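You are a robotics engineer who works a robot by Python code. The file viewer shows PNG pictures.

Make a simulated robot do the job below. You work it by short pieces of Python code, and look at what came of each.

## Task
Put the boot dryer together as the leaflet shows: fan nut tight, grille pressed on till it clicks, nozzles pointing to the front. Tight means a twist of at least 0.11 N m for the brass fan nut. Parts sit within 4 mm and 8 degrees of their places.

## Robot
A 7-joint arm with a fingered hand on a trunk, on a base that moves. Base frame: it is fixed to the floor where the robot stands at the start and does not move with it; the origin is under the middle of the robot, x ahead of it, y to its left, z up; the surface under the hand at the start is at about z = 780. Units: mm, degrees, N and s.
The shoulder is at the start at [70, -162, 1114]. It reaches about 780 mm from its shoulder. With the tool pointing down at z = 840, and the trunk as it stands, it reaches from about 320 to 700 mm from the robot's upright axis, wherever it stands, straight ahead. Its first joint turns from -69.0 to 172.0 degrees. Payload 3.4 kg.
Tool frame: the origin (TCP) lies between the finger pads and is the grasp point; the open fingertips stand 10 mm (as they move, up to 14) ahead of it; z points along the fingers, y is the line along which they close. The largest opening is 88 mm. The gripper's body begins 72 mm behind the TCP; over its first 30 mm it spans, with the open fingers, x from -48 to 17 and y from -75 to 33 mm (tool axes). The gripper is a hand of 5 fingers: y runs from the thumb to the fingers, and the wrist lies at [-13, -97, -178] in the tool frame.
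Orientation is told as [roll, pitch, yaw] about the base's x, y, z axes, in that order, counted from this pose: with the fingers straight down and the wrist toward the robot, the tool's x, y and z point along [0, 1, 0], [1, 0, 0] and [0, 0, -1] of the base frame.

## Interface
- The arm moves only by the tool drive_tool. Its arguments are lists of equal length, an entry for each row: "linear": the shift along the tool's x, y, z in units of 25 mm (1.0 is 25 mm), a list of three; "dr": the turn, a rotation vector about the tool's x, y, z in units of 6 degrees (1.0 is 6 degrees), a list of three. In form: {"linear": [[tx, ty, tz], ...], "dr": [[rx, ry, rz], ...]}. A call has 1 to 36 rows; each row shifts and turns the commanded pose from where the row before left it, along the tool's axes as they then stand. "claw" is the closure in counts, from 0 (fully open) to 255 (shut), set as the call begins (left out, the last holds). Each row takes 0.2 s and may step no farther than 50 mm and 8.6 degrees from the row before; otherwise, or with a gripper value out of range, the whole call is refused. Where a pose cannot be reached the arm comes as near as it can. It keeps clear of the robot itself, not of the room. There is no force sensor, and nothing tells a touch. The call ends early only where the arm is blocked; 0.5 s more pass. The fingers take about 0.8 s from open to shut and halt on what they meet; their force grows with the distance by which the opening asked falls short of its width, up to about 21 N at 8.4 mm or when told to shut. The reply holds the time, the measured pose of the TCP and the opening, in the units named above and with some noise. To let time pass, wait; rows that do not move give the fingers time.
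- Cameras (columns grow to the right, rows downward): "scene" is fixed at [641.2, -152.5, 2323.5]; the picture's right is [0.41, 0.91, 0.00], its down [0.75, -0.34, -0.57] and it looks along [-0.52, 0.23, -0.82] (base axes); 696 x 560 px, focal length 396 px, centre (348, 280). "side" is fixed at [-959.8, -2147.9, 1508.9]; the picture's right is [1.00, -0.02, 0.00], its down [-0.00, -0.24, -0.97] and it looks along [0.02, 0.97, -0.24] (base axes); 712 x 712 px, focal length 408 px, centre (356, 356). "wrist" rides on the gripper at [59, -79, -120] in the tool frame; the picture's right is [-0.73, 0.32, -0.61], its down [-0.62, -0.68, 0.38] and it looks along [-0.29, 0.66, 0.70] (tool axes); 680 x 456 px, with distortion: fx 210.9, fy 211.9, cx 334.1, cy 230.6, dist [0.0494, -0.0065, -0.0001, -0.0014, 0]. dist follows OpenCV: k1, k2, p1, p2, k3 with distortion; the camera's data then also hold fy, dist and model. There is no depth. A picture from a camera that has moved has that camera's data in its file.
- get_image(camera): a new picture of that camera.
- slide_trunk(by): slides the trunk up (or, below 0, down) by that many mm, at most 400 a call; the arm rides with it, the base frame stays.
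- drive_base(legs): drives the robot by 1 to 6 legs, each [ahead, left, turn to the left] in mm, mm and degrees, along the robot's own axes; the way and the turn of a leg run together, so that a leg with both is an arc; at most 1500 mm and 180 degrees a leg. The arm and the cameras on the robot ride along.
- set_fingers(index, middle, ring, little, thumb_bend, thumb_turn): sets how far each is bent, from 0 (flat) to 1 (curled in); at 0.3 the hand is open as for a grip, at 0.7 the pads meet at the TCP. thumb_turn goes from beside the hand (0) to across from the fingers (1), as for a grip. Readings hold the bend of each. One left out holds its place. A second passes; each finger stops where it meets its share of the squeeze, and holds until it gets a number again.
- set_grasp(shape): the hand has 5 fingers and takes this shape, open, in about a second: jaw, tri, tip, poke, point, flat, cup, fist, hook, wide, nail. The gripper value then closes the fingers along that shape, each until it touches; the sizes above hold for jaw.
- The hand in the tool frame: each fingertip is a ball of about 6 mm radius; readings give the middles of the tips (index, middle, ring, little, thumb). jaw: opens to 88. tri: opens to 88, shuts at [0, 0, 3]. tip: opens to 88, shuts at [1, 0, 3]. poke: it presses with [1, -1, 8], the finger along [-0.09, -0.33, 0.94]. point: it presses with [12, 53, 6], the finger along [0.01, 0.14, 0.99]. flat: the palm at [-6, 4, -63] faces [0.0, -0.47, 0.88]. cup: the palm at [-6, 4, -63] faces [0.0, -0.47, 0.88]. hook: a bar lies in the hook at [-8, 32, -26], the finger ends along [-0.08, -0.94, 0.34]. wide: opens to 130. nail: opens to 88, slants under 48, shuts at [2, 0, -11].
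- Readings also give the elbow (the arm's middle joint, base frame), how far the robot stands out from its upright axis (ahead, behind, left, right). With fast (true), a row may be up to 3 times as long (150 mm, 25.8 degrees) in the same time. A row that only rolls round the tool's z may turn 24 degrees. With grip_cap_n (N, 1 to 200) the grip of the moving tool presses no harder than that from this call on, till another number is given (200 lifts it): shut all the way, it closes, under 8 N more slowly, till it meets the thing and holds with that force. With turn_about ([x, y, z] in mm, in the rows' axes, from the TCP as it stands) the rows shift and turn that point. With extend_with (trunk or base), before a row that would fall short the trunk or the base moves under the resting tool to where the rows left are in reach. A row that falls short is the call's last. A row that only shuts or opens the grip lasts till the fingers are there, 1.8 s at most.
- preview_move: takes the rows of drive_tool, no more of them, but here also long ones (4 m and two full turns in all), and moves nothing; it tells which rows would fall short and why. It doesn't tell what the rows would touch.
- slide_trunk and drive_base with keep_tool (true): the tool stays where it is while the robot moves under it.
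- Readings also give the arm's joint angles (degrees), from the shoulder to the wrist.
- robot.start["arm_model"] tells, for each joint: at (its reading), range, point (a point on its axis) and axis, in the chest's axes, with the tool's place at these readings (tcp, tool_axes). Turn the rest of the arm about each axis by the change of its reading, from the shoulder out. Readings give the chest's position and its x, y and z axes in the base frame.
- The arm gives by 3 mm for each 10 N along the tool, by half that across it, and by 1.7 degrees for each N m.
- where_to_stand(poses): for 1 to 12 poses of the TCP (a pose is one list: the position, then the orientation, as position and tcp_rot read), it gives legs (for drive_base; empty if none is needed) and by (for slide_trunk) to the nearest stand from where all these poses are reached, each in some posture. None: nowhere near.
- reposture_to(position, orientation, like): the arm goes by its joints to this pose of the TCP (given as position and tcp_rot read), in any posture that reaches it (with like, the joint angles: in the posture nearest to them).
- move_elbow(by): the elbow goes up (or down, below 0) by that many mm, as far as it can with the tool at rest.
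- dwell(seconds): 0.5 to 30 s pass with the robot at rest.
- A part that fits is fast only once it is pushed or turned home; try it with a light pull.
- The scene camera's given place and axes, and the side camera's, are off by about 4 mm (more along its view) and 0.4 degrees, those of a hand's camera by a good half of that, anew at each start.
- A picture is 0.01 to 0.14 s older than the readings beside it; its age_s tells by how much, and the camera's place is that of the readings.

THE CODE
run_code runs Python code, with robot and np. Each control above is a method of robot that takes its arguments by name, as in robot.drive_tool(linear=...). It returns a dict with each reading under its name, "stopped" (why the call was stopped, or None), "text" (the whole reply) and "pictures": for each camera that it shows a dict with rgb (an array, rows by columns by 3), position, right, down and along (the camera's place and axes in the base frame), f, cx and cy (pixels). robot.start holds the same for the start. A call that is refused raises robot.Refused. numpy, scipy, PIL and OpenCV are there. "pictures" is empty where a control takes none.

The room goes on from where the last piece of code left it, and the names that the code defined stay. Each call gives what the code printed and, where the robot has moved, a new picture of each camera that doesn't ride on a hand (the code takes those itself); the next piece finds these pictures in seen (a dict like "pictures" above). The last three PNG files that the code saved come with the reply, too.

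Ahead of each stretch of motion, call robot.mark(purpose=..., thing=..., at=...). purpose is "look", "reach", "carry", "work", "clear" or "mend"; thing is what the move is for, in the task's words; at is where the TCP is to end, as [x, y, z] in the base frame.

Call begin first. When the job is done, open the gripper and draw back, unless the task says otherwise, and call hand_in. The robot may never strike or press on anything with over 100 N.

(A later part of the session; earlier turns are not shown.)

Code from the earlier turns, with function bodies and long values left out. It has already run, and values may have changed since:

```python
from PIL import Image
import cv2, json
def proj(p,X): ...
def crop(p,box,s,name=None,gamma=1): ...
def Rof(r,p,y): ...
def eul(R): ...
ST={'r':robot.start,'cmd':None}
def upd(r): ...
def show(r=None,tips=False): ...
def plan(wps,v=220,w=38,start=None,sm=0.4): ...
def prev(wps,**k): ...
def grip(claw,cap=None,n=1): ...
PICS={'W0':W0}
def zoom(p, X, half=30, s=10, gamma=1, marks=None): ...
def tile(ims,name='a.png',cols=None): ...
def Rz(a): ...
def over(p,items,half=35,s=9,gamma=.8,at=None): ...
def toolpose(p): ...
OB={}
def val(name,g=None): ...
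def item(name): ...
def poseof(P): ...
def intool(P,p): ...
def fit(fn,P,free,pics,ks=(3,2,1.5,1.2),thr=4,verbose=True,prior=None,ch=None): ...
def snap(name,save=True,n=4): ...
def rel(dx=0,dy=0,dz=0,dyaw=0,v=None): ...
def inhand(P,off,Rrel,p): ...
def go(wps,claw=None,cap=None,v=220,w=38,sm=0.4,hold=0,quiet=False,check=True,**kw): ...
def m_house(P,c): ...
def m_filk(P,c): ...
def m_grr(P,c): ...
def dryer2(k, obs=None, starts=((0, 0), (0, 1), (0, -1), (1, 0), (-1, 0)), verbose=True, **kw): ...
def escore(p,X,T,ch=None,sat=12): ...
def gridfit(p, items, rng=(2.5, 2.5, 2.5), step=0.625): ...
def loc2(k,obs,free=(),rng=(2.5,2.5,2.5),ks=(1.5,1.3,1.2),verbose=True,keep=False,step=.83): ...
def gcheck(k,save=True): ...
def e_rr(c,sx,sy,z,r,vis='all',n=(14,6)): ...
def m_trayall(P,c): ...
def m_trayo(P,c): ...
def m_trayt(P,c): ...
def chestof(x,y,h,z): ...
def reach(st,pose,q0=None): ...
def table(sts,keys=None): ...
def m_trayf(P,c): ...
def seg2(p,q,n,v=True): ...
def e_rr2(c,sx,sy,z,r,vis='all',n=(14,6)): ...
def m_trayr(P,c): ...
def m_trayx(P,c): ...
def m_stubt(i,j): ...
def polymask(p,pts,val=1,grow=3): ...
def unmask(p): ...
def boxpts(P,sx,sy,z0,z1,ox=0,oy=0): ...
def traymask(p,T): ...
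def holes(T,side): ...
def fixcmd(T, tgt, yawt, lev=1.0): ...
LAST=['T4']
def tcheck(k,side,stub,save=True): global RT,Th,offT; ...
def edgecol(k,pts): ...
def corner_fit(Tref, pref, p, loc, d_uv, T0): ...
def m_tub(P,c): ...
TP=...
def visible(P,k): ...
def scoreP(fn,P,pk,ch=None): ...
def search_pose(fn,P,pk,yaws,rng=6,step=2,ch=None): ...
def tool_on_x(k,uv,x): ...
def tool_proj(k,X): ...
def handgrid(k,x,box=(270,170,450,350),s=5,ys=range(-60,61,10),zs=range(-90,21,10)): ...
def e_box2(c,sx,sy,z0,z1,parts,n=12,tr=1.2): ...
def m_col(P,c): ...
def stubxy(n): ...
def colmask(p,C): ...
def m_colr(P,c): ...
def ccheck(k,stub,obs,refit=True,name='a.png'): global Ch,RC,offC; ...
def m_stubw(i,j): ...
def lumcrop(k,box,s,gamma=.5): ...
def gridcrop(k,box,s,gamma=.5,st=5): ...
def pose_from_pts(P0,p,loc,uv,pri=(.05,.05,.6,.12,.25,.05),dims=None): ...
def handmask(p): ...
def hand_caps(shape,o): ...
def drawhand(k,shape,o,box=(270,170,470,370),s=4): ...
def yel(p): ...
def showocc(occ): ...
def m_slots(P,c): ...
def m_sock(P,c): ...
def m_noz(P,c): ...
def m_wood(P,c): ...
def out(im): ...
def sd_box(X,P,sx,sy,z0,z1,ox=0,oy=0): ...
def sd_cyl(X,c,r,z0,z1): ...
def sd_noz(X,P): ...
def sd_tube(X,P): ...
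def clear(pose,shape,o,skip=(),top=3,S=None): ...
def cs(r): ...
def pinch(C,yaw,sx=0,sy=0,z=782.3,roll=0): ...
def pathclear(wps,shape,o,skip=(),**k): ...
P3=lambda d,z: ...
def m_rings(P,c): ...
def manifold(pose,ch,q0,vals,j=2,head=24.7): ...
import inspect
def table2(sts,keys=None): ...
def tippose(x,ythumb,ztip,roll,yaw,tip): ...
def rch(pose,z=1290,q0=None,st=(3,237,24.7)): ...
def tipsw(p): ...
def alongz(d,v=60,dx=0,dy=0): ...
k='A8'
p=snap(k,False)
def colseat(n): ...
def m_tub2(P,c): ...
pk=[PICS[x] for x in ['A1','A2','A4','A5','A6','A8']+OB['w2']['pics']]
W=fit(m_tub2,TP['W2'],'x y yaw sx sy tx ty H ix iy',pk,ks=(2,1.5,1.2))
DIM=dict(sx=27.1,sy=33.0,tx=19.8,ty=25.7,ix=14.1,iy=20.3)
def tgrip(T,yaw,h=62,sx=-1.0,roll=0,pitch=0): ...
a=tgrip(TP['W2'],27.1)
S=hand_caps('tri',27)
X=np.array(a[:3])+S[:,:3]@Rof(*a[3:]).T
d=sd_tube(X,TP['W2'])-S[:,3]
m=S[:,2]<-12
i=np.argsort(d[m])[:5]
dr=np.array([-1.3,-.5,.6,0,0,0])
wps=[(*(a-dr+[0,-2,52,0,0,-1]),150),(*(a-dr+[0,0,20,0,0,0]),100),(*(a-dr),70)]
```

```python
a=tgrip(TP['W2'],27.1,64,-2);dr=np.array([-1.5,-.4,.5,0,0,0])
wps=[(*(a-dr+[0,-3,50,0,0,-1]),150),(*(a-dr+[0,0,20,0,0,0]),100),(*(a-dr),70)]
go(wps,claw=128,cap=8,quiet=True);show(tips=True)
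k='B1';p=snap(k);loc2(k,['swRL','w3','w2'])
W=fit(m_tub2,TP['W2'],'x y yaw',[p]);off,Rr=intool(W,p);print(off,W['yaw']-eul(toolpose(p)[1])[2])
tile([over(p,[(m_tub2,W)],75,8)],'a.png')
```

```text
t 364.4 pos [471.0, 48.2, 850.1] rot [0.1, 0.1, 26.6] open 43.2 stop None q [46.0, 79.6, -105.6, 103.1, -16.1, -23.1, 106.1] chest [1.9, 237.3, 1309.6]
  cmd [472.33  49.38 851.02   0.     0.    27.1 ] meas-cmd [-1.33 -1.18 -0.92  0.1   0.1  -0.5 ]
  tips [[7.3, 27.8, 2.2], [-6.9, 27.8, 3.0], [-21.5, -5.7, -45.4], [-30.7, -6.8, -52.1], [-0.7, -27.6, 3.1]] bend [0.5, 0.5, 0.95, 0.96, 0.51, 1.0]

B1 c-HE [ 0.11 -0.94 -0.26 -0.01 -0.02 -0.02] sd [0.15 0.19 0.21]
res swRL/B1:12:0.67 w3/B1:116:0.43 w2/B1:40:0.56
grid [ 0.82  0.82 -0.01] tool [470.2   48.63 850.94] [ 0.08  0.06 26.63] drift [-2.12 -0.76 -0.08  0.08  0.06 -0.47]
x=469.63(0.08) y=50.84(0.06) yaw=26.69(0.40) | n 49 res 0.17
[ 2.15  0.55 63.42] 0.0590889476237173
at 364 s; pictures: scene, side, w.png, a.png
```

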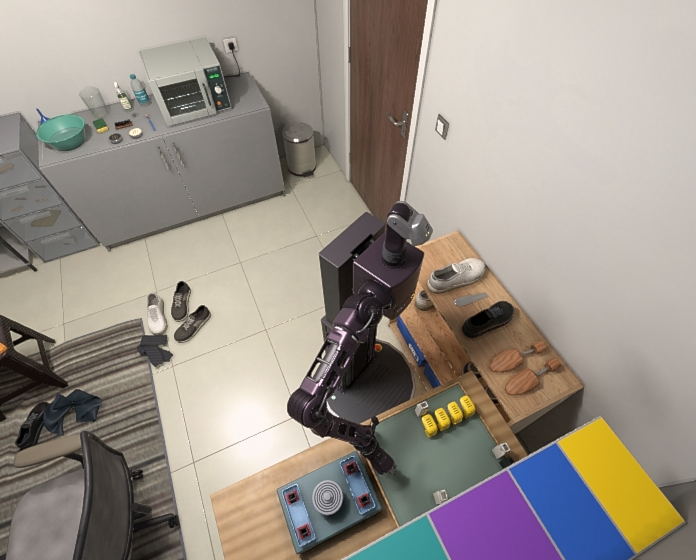

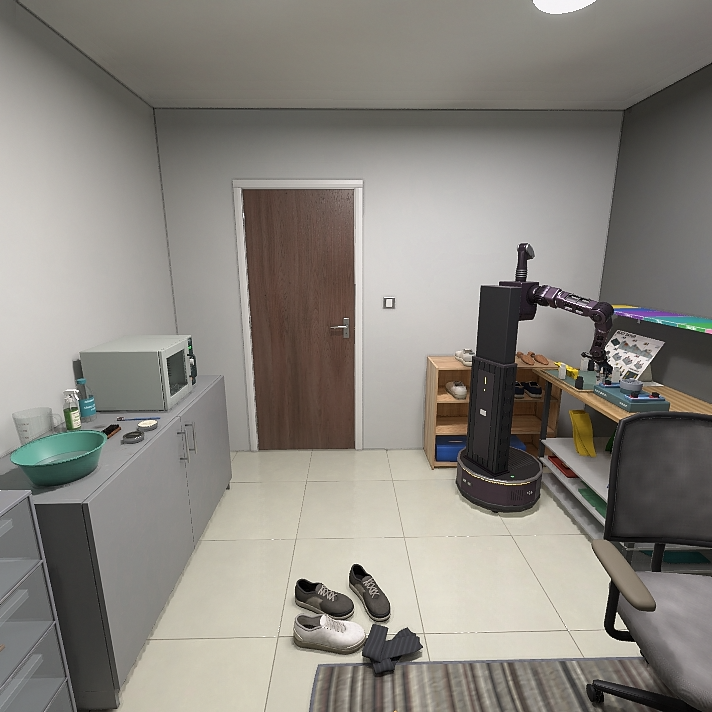

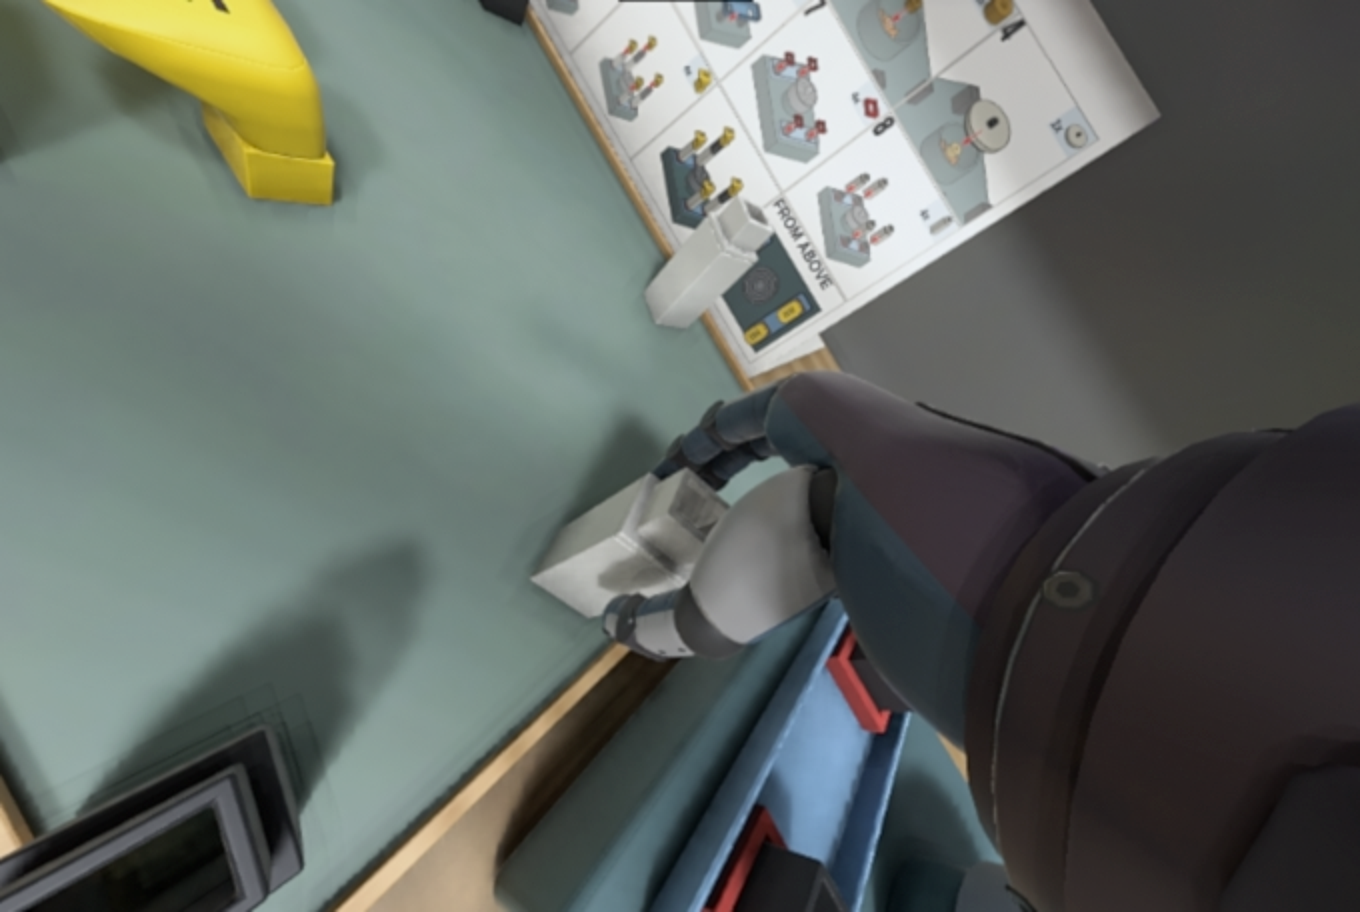

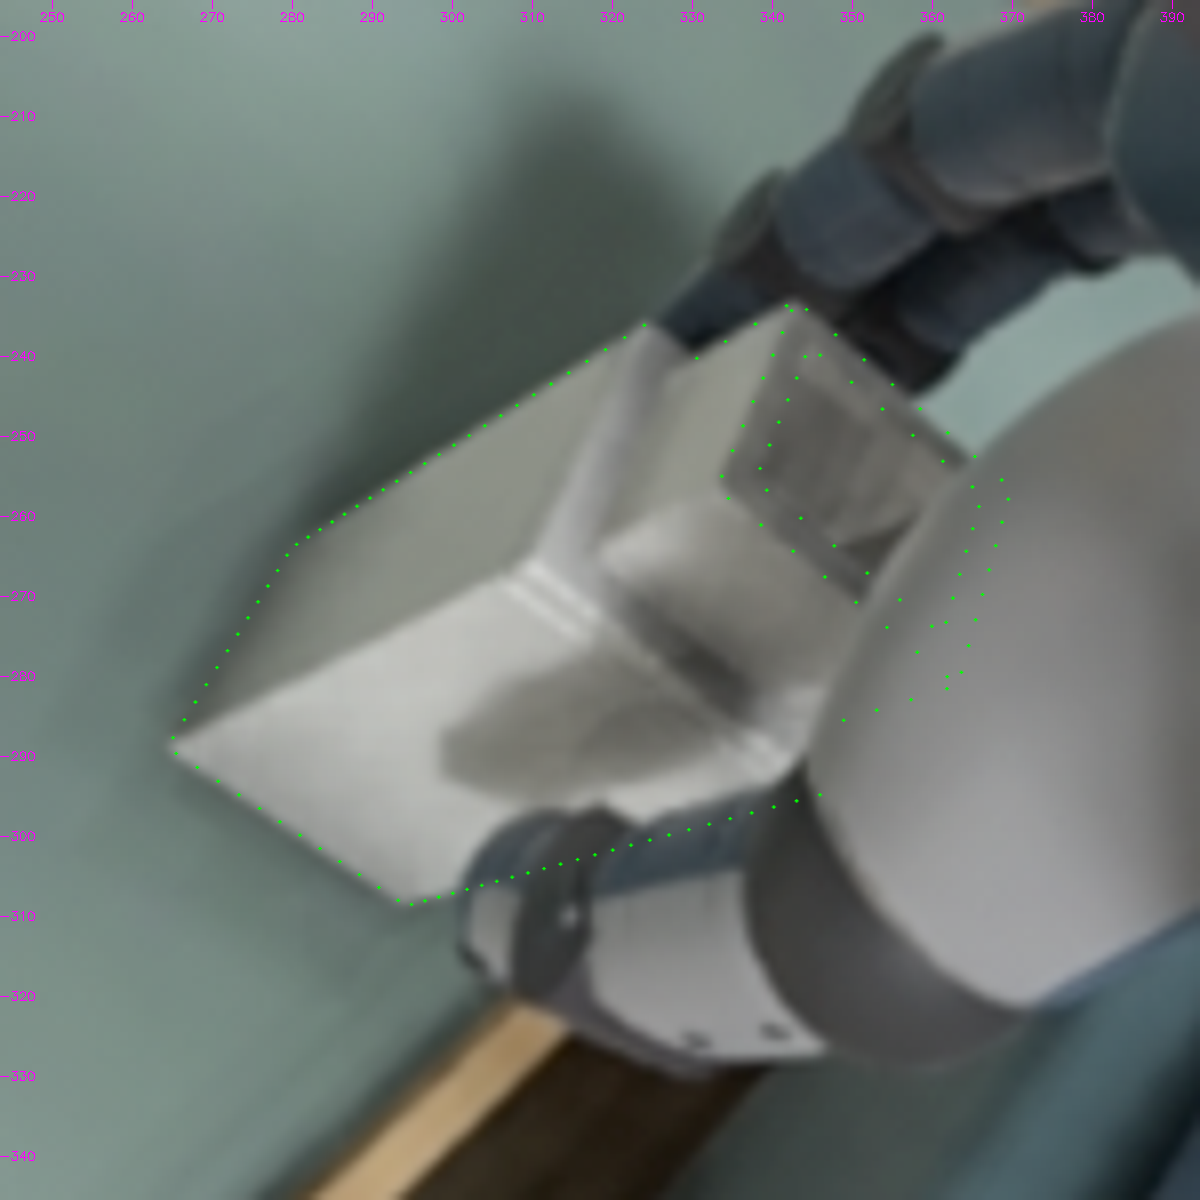

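```python
def tmove(dx=0,dy=0,dz=0,v=40):
    c=ST['cmd'].copy();c[:3]+=Rof(*c[3:])@[dx,dy,dz];return (*c,v)
go([tmove(0,.8,0)],claw=255,cap=8,hold=4,quiet=True);show(tips=True)
def m_tubh(P,c): return e_box2(c,P['sx'],P['sy'],0,P['h']-3,'bv')+e_box2(c,P['tx'],P['ty'],P['h']+3,P['H'],'tv',n=8)+e_box2(c,P['ix'],P['iy'],0,P['H'],'t',n=6)
k='B2';p=snap(k,False);loc2(k,['swRL','w3','swFL'])
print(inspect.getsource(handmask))
W2h=fit(m_tubh,{**W,'rx':0,'ry':0},'x y yaw rx ry',[p]);offT,RT=intool(W2h,p);print(offT)
im=over(p,[(m_tubh,W2h)],70,7);mk=Image.fromarray((p['m']>0).astype(np.uint8)*255).crop((250,200,390,340)).resize((980,980)).convert('RGB')
tile([im,mk],'a.png')
```

```text
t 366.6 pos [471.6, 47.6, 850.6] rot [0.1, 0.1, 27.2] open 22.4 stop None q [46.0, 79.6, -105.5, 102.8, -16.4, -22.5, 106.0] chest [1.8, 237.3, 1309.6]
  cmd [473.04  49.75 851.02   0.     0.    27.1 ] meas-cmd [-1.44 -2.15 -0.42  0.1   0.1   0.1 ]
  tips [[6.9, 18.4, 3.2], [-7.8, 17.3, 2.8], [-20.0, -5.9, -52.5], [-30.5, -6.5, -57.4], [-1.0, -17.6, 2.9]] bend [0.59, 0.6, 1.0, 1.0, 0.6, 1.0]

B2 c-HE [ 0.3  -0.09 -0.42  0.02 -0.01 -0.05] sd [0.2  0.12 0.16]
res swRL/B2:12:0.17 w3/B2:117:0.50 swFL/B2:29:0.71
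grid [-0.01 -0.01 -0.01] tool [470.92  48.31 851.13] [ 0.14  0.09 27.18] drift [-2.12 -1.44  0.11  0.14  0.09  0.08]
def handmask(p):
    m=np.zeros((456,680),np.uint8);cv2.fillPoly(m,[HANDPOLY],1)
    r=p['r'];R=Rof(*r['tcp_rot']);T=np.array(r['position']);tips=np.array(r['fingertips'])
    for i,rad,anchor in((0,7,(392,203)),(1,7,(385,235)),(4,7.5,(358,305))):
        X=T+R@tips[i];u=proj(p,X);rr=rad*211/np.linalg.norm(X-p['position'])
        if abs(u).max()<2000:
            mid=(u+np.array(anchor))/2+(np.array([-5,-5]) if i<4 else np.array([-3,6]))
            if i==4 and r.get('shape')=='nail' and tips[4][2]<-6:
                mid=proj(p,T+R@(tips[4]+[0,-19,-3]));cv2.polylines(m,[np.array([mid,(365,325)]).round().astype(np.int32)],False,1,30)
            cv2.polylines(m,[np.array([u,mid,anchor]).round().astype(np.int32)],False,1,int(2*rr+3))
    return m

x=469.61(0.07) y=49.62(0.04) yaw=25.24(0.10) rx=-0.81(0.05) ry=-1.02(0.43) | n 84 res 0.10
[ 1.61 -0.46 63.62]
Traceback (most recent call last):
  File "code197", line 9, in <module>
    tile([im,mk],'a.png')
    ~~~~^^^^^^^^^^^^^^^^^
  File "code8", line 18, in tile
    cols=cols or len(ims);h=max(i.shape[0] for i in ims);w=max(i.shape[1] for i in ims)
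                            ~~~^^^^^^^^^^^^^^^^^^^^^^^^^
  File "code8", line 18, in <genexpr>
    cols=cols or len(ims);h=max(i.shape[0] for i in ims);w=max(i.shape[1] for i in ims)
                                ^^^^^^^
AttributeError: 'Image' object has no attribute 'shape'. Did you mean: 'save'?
at 367 s; pictures: scene, side
```

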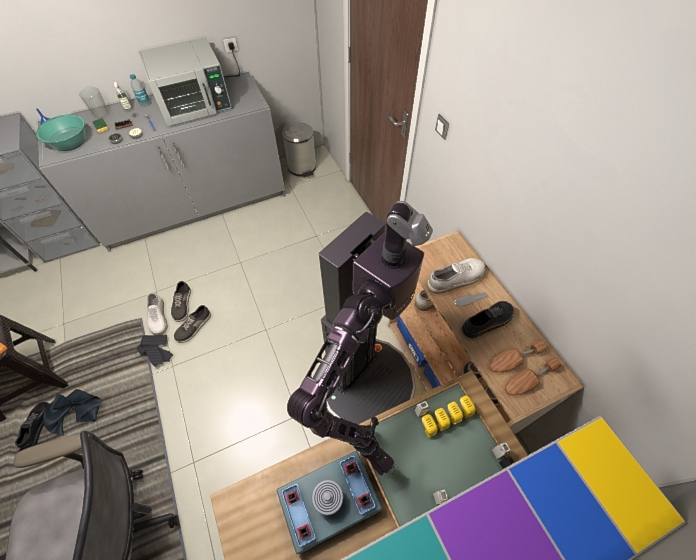

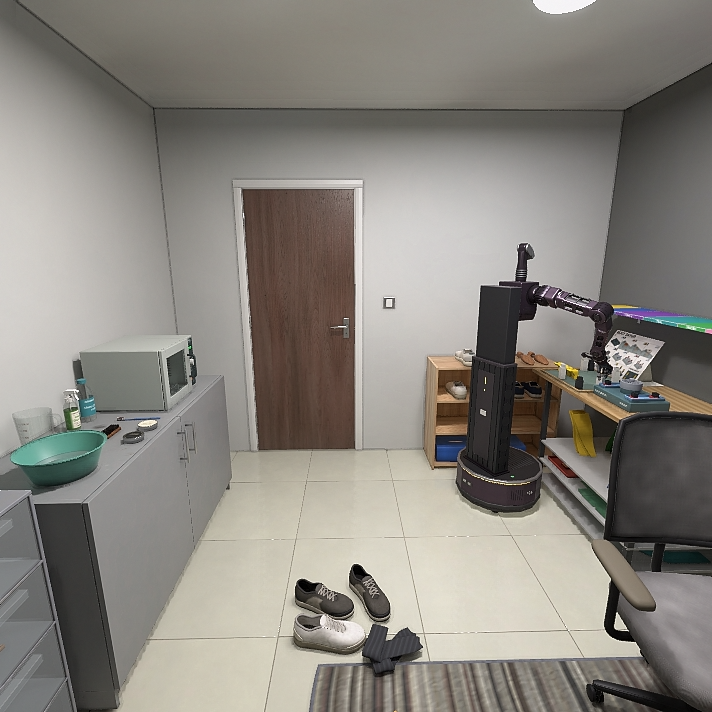

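```python
tile([im,np.array(mk)],'a.png')
Wz=fit(m_tubh,W2h,'x y z yaw rx ry',[p]);print(intool(Wz,p)[0])
Wz=fit(m_tubh,{**W,'rx':0,'ry':0},'x y yaw rx ry',[PICS['B1']])
Wz=fit(m_tubh,{**W,'rx':0,'ry':0},'x y z yaw rx ry',[PICS['B1']])
```

```text
x=470.06(0.12) y=49.57(0.04) z=786.41(0.29) yaw=25.28(0.08) rx=-0.86(0.04) ry=-1.23(0.16) | n 87 res 0.09
[ 1.35 -0.08 64.73]
x=469.57(0.08) y=50.80(0.06) yaw=26.48(0.11) rx=-0.10(0.06) ry=0.13(0.08) | n 79 res 0.13
x=471.91(0.20) y=50.88(0.10) z=781.09(0.50) yaw=27.56(0.16) rx=-0.03(0.11) ry=2.08(0.18) | n 86 res 0.17
at 367 s; pictures: a.png
```

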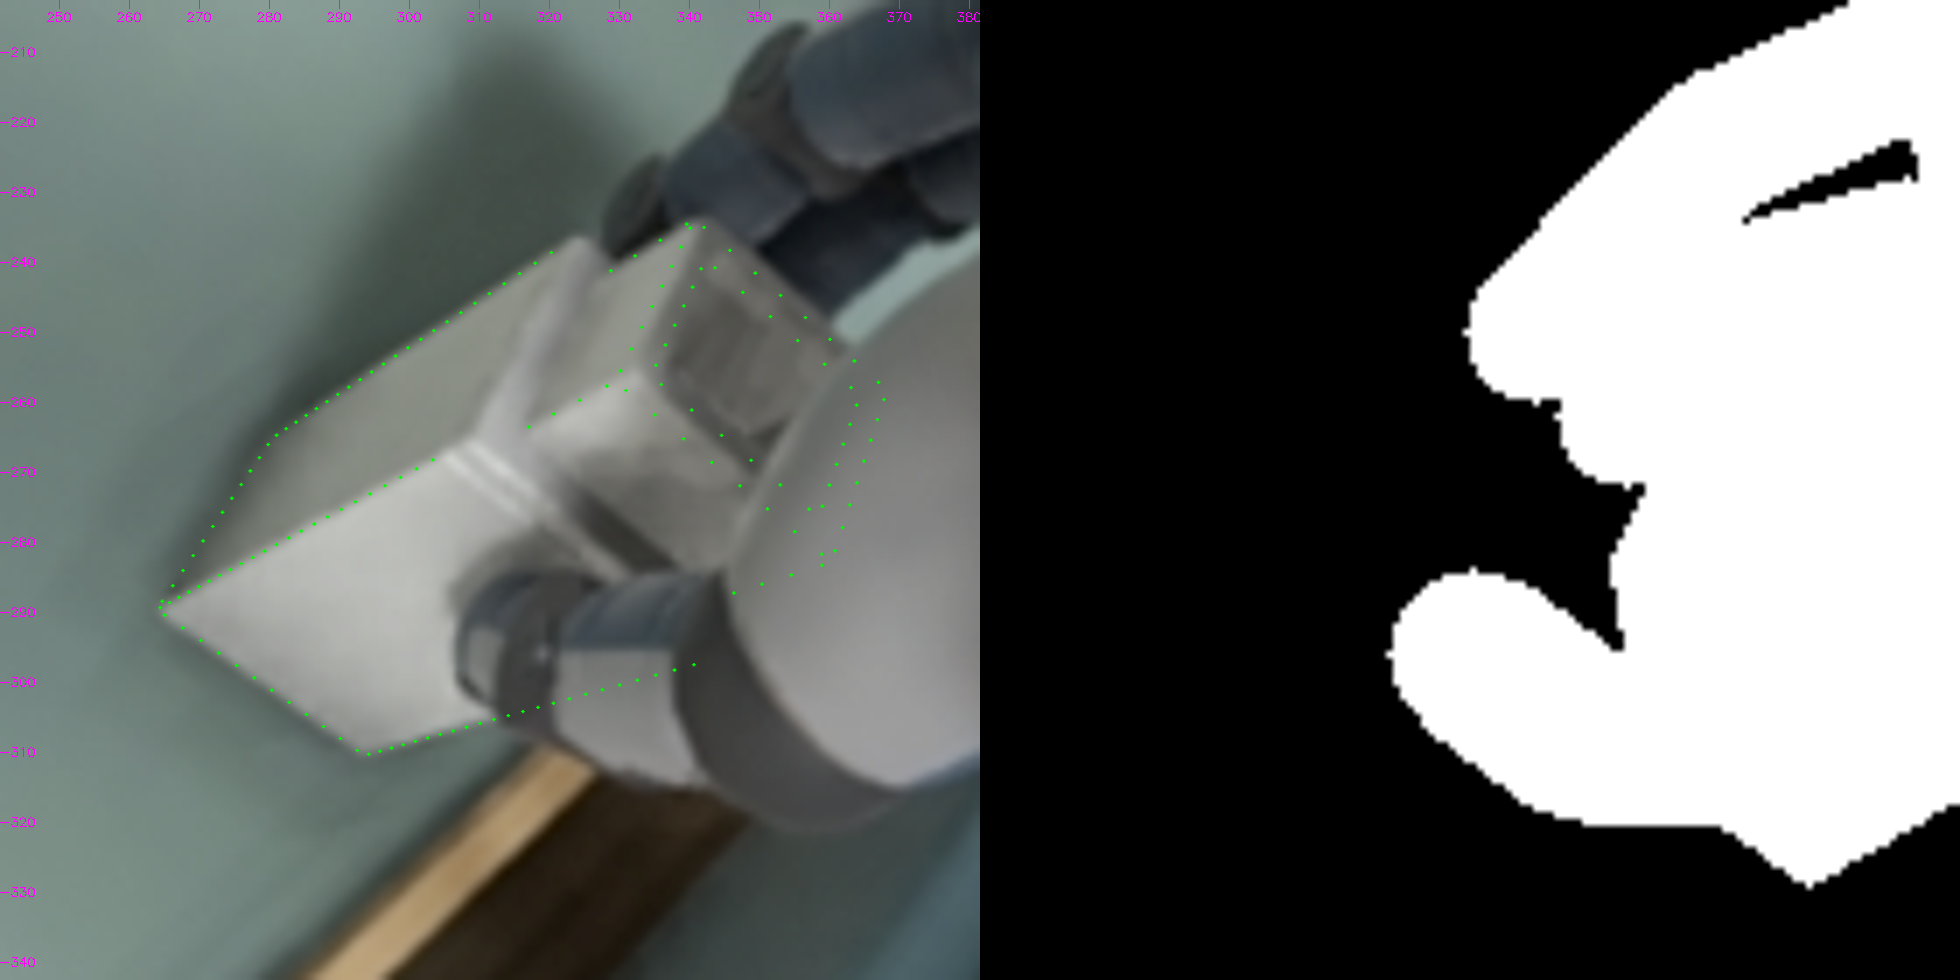

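```python
THUMB=np.array([(306,292),(311,286),(320,283.5),(343,283.5),(348,272),(361,251),(380,236),(420,236),(420,340),(340,322),(312,308),(306,300)])
def tubpts(T): 
    return np.vstack([boxpts(T,T['sx'],T['sy'],0,T['h']),boxpts(T,T['tx'],T['ty'],T['h'],T['H'])])
def mask_bg(p,T):
    unmask(p);polymask(p,proj(p,tubpts(T)),1,1)
def mask_in(p,shift=(0,0)):
    unmask(p);m=np.zeros((456,680),np.uint8);q=THUMB.copy();q[[0,1,2,3,10,11]]+=shift;cv2.fillPoly(m,[q.round().astype(np.int32)],1);p['m']=cv2.dilate(m,np.ones((5,5),np.uint8))
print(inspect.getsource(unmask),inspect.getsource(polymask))
mask_in(PICS['B1'],(-6,12));W1_=fit(m_tubh,{**W,'rx':0,'ry':0},'x y yaw rx ry',[PICS['B1']]);fit(m_tubh,W1_,'x y z yaw rx ry',[PICS['B1']])
mask_in(p);W2h=fit(m_tubh,W2h,'x y yaw rx ry',[p]);offT,RT=intool(W2h,p);print(offT);fit(m_tubh,W2h,'x y z yaw rx ry',[p])
im=[over(p,[(m_tubh,W2h)],65,7)]
robot.mark(purpose='carry',thing='white tube',at=[440,-270,935])
go([rel(0,0,30,0,70)],quiet=True);show(tips=True)
k='B3';p=snap(k,False);T=inhand(W2h,offT,RT,p);mask_bg(p,T);loc2(k,['swRL','w3','swFL']);T=inhand(W2h,offT,RT,p);mask_in(p)
T2=fit(m_tubh,T,'x y yaw rx ry',[p]);print(intool(T2,p)[0],eul(toolpose(p)[1]))
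tile(im+[over(p,[(m_tubh,T2)],65,7)],'a.png')
```

```text
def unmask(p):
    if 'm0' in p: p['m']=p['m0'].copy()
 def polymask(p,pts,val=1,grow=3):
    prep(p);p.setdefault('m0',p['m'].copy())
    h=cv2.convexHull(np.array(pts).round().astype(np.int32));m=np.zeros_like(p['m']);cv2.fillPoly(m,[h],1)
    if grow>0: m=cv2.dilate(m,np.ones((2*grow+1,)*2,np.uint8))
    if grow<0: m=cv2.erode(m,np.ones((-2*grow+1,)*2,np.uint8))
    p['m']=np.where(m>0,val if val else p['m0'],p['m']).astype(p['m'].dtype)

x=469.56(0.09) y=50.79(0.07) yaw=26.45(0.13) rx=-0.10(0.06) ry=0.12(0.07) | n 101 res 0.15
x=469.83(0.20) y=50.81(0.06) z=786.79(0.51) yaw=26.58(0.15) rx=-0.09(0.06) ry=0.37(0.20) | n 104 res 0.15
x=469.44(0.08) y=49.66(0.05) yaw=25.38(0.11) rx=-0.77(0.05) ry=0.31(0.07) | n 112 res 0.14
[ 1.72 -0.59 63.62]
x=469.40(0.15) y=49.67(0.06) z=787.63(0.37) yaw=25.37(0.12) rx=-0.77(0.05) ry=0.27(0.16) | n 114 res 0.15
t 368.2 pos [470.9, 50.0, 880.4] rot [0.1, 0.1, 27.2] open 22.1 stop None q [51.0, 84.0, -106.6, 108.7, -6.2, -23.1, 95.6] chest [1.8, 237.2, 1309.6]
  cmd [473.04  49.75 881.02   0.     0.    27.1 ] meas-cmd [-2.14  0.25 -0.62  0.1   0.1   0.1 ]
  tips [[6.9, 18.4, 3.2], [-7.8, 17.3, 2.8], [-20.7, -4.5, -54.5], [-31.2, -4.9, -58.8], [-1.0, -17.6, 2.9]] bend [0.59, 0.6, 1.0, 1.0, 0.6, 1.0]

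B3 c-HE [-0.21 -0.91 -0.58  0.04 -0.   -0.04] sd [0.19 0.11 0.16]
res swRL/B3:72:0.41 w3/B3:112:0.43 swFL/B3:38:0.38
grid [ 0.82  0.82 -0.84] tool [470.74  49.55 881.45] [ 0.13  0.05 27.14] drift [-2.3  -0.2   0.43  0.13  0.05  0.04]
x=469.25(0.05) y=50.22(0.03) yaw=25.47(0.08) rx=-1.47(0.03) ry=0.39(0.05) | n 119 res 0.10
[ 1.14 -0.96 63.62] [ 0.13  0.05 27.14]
at 368 s; pictures: scene, side, a.png
```

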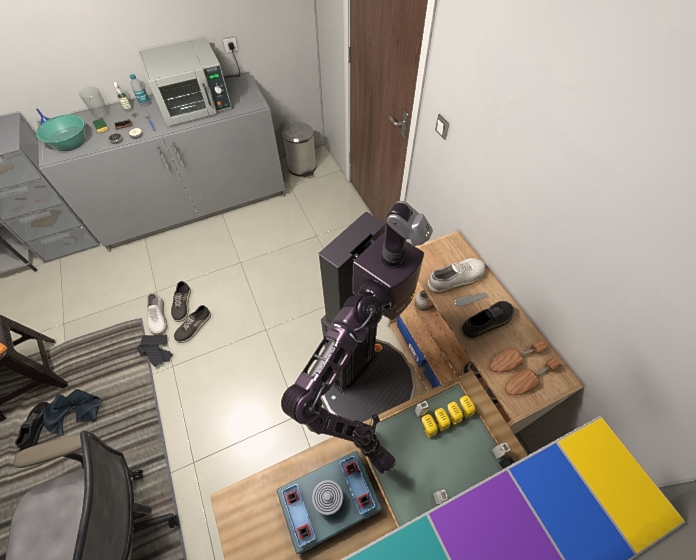

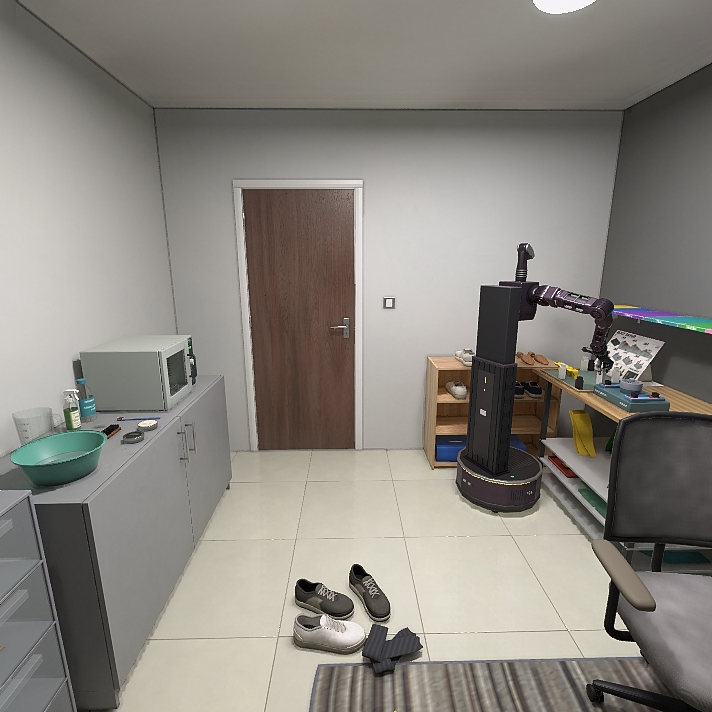

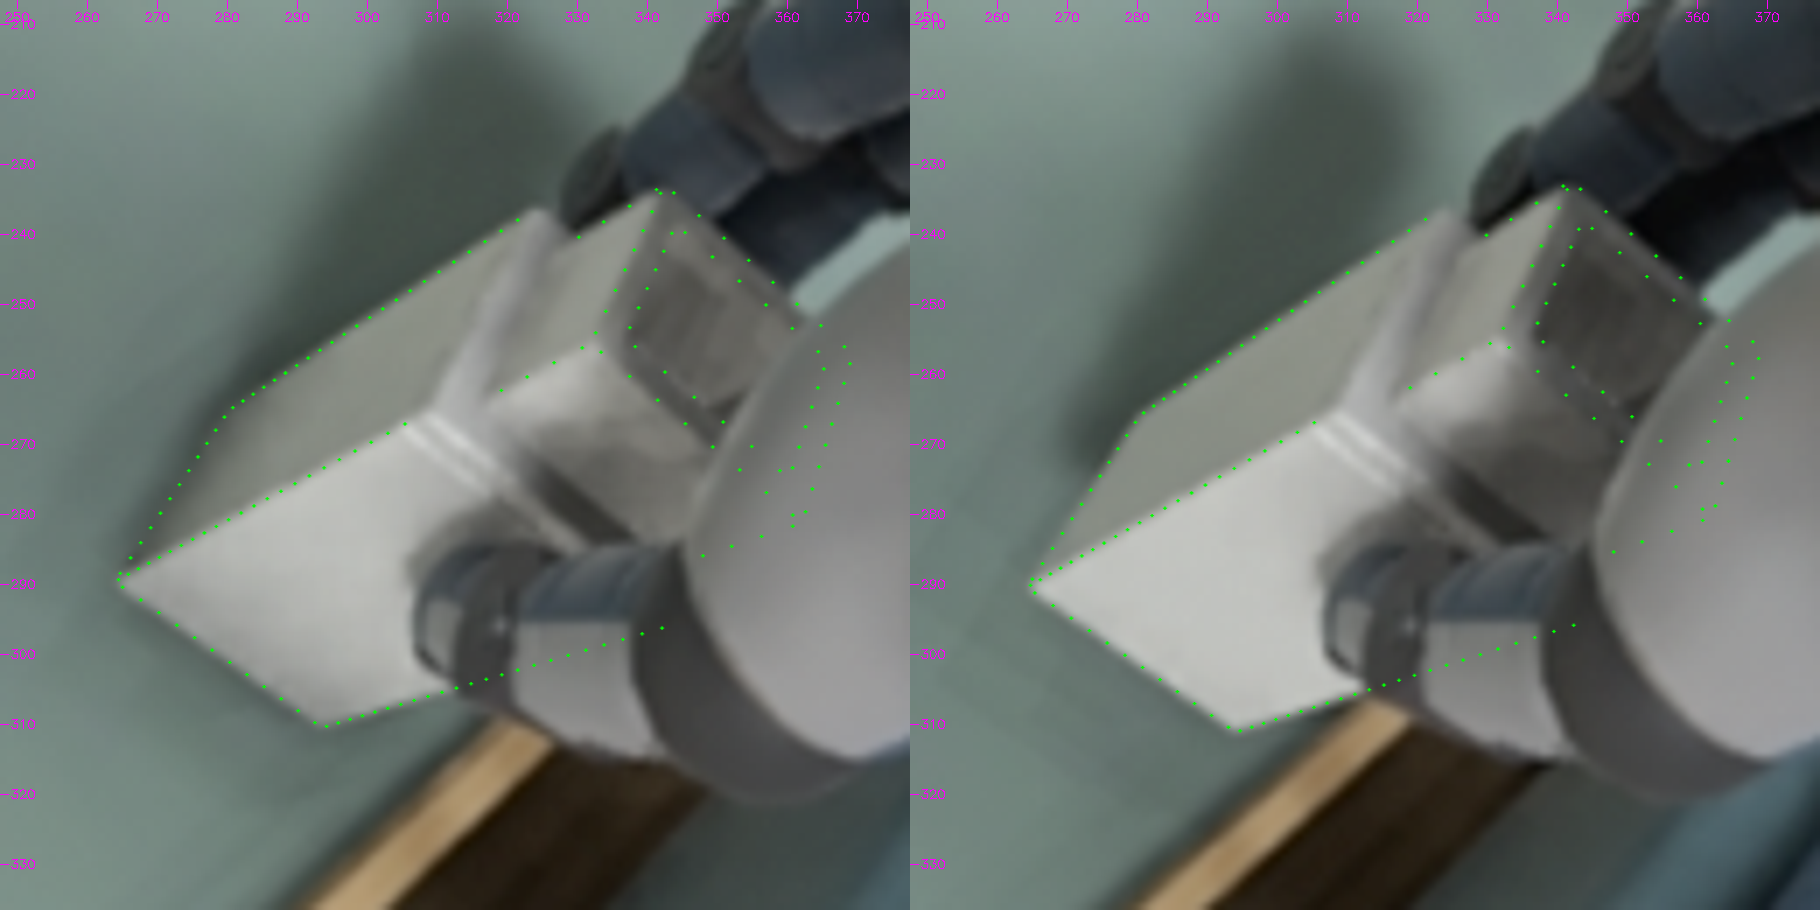

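```python
offT,RT=intool(T2,p);Th=dict(T2)
def cmdpart(target,yaw,off,Rrel,dr=np.zeros(6),near=0):
    Rt=Rz(yaw)@Rrel.T;e=eul(Rt);e[2]+=360*np.round((near-e[2])/360)
    return np.r_[np.array(target,float)-Rt@off,e]-dr
def partclear(wps,T,off,Rrel,skip=(),**k):
    # clearance of the held part along a path
    t0,R0=poseof(T);Pp=(tubpts(T)-t0)@R0 if 'tx' in T else T['hull']
    pts=[Pp]+([Pp[i]*(1-f)+Pp[j]*f for i in range(8) for j in range(i) for f in(.25,.5,.75)] if 'tx' in T else [])
    L=np.vstack(pts)@Rrel.T+off;S_=np.c_[L,np.zeros(len(L))]
    S=plan(wps,**k);best={}
    for a,b in zip(S[:-1],S[1:]):
        for f in(.25,.5,.75,1):
            q=a+(b-a)*f
            for d,n,s in clear(q,None,None,skip,3,S_):
                if n not in best or d<best[n][0]: best[n]=(d,q)
    print('  part:',' | '.join('%s %.1f @%s'%(n,d,q[:3].round()) for n,(d,q) in sorted(best.items(),key=lambda a:a[1][0])[:4]))
hv=cmdpart([*stubxy('FR'),868.8+4.5],0,offT,RT,np.array([-1,-.5,.3,0,0,0]));print(hv,rch(hv,1309))
wps=[(468,30,955,0,0,24,170),(445,-80,978,.5,0,12),(438,-200,978,1,0,4),(*(hv+[0,6,26,0,0,0]),130),(*hv,60)]
partclear(wps,Th,offT,RT,('W2',));go(wps,v=200)
def look_t(k,obs,tgt,show_=True,free='x y yaw rx ry',shift=(0,0)):
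    global offT,RT,Th,p,T
    p=snap(k,False);T=inhand(Th,offT,RT,p);mask_bg(p,T);loc2(k,obs);T=inhand(Th,offT,RT,p);mask_in(p,shift)
    T=fit(m_tubh,T,free,[p],ks=(2,1.5,1.2));o,RT=intool(T,p);print('off',o,'change',o-offT);offT=o;Th=dict(T);LAST[0]=k
    e=poseof(T)[0]-np.array(tgt);print('ERR',e,'yaw %.2f rx %.2f ry %.2f'%(T['yaw'],T['rx'],T['ry']))
    return e
e=look_t('B4',['grR','swRR','swFR'],[*stubxy('FR'),868.8])
crop(p,(0,0,680,456),2,'w.png',.85)
tile([over(p,[(m_tubh,T)],65,7),over(p,[item('swFR')],38,12,.55)],'a.png')
```

```text
[ 441.2  -271.79  936.58    1.26   -0.97    1.66] e0 q [  63.  103. -130.   70.   36.   23.   70.] m17(3) elbow [ 216. -179. 1314.]
  part: stubs 4.2 @[ 441. -272.  937.] | grille 15.1 @[ 439. -218.  973.] | trays 23.5 @[ 441. -272.  937.] | wood 33.0 @[473.  49. 883.]
t 372.1 pos [440.2, -271.1, 936.3] rot [1.1, -1.0, 1.6] open 22.7 stop None q [63.4, 104.2, -128.6, 71.2, 34.3, 21.5, 70.4] chest [2.5, 235.6, 1308.1]
  cmd [ 441.2  -271.79  936.58    1.26   -0.97    1.66] meas-cmd [-1.    0.69 -0.28 -0.16 -0.03 -0.06]

B4 c-HE [-0.19 -0.19 -0.14  0.    0.03 -0.01] sd [0.11 0.16 0.21]
res grR/B4:264:0.19 swRR/B4:76:0.52 swFR/B4:4:0.97
grid [-0.01 -0.01 -0.01] tool [ 439.31 -271.77  937.1 ] [ 1.11 -1.06  1.54] drift [-1.88  0.02  0.51 -0.15 -0.09 -0.11]
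x=439.65(0.07) y=-268.24(0.06) yaw=0.95(0.14) rx=1.31(0.05) ry=-0.48(0.08) | n 119 res 0.17
off [ 2.29 -0.75 63.64] change [1.15 0.21 0.03]
ERR [-0.59  1.51  4.71] yaw 0.95 rx 1.31 ry -0.48
at 372 s; pictures: scene, side, w.png, a.png
```

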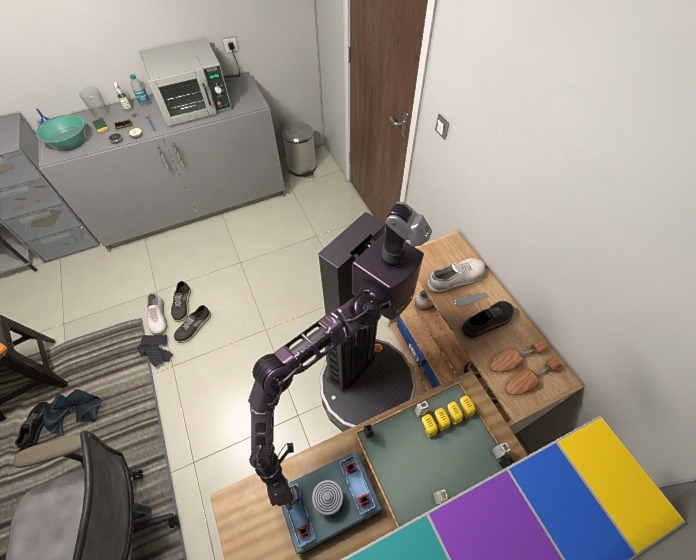

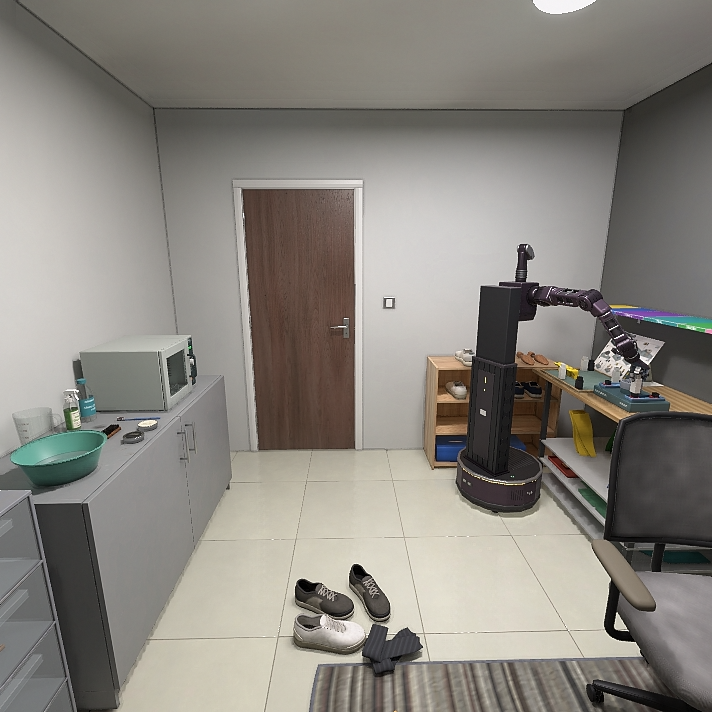

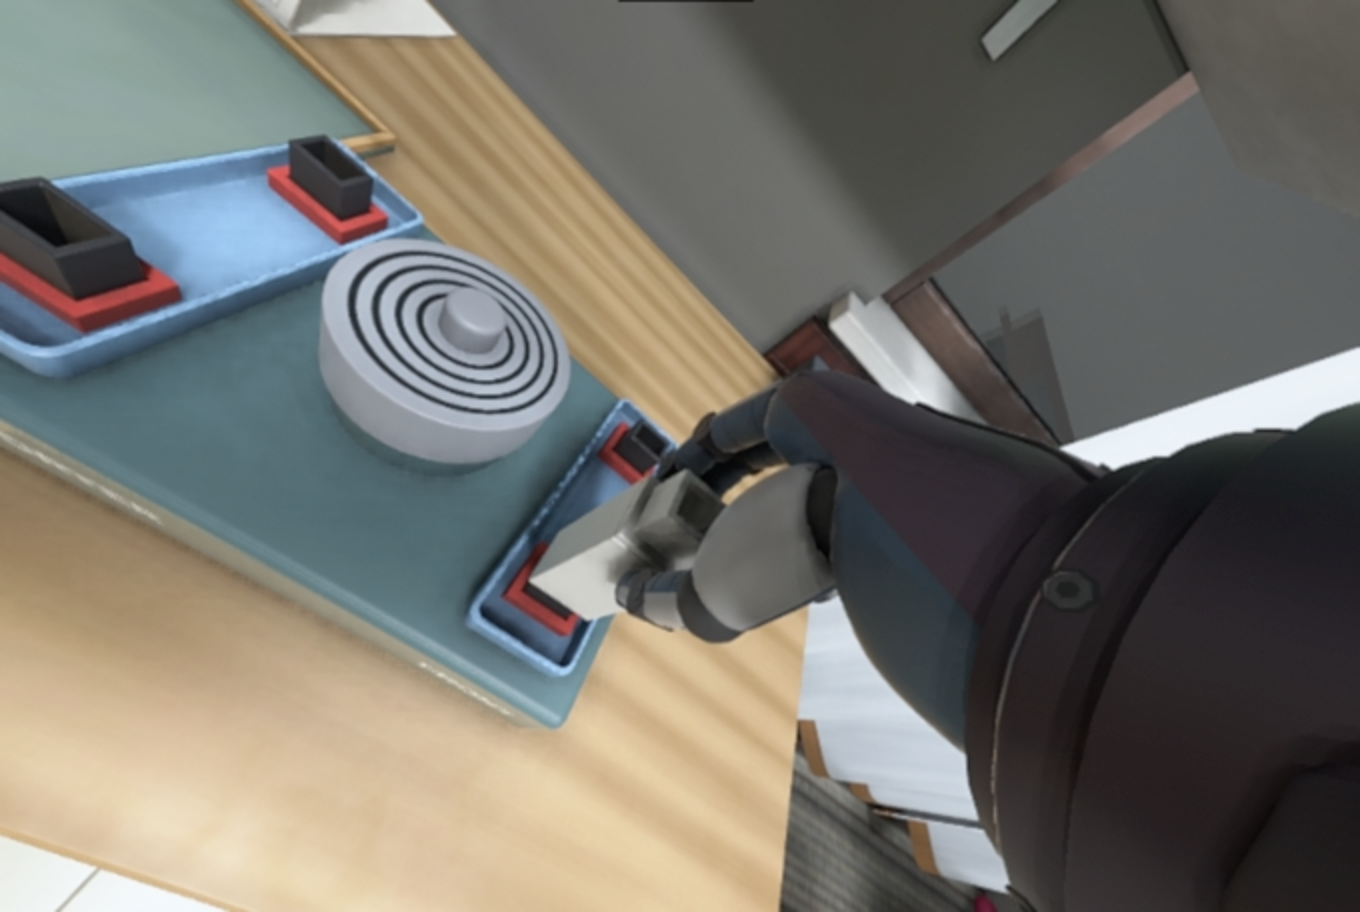

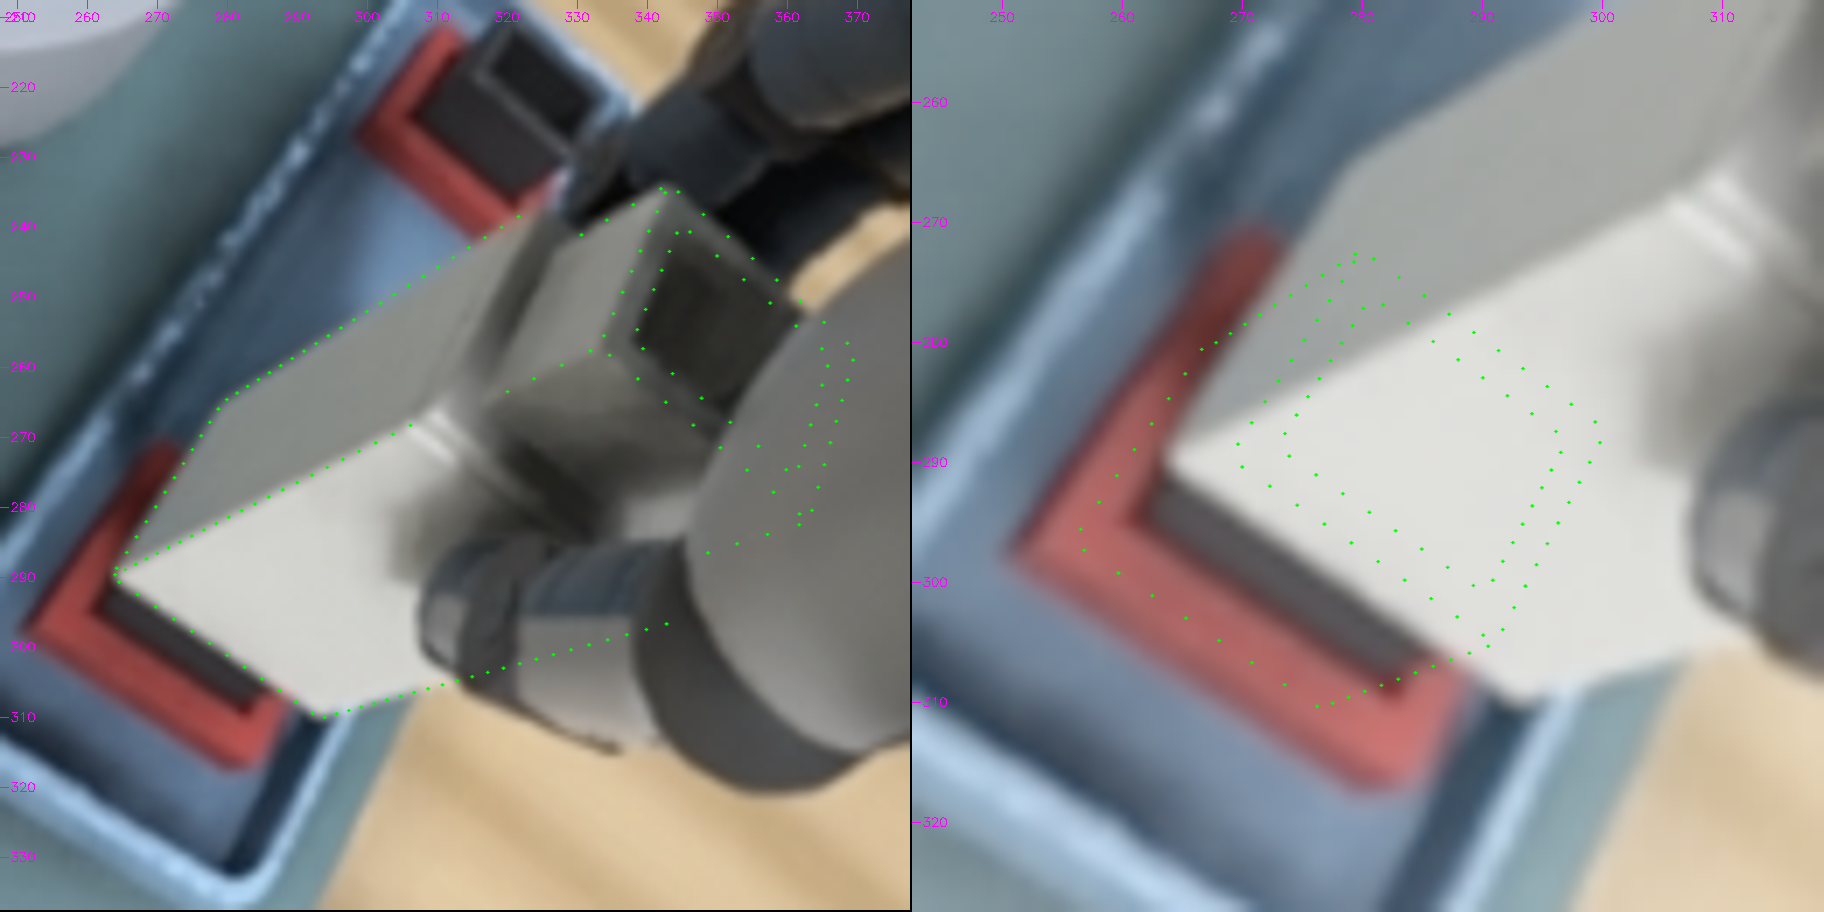

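```python
OBS_R=['grR','swRR','swRL','swFL']
mask_bg(p,T);loc2('B4',OBS_R);T=inhand(Th,offT,RT,p);print(poseof(T)[0]-[*stubxy('FR'),868.8])
c=fixcmd(T,[*stubxy('FR'),868.8+3],0);print(c-ST['cmd'])
go([(*c,40)],hold=1)
e=look_t('B5',OBS_R,[*stubxy('FR'),868.8])
```

```text
B4 c-HE [-0.24 -0.4  -0.29  0.02  0.1   0.03] sd [0.09 0.14 0.18]
res grR/B4:264:0.18 swRR/B4:76:0.57 swRL/B4:77:0.26 swFL/B4:59:0.47
grid [-0.01 -0.01 -0.01] tool [ 439.1  -271.84  937.24] [ 1.18 -1.04  1.5 ] drift [-2.09 -0.04  0.66 -0.09 -0.07 -0.15]
[-0.82  1.52  4.86]
[ 1.3   0.   -1.79 -1.36  0.5  -0.9 ]
t 373.0 pos [441.4, -271.9, 935.5] rot [0.1, -0.5, 0.9] open 22.7 stop None q [63.2, 104.1, -127.9, 72.0, 34.3, 19.2, 70.3] chest [2.4, 235.6, 1308.1]
  cmd [ 442.49 -271.79  934.8    -0.09   -0.48    0.76] meas-cmd [-1.09 -0.11  0.7   0.19 -0.02  0.14]

B5 c-HE [-0.76 -0.39  0.39  0.02  0.07  0.06] sd [0.08 0.13 0.17]
res grR/B5:264:0.18 swRR/B5:85:0.66 swRL/B5:77:0.21 swFL/B5:46:0.38
grid [-0.01  0.82  0.82] tool [ 440.7  -272.22  935.21] [ 0.13 -0.53  0.79] drift [-1.79 -0.43  0.41  0.23 -0.06  0.03]
x=440.53(0.07) y=-269.77(0.06) yaw=0.17(0.15) rx=0.34(0.06) ry=-0.02(0.09) | n 118 res 0.17
off [ 2.31 -0.73 63.64] change [0.02 0.02 0.  ]
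ERR [ 0.29 -0.02  2.77] yaw 0.17 rx 0.34 ry -0.02
at 373 s; pictures: scene, side
```

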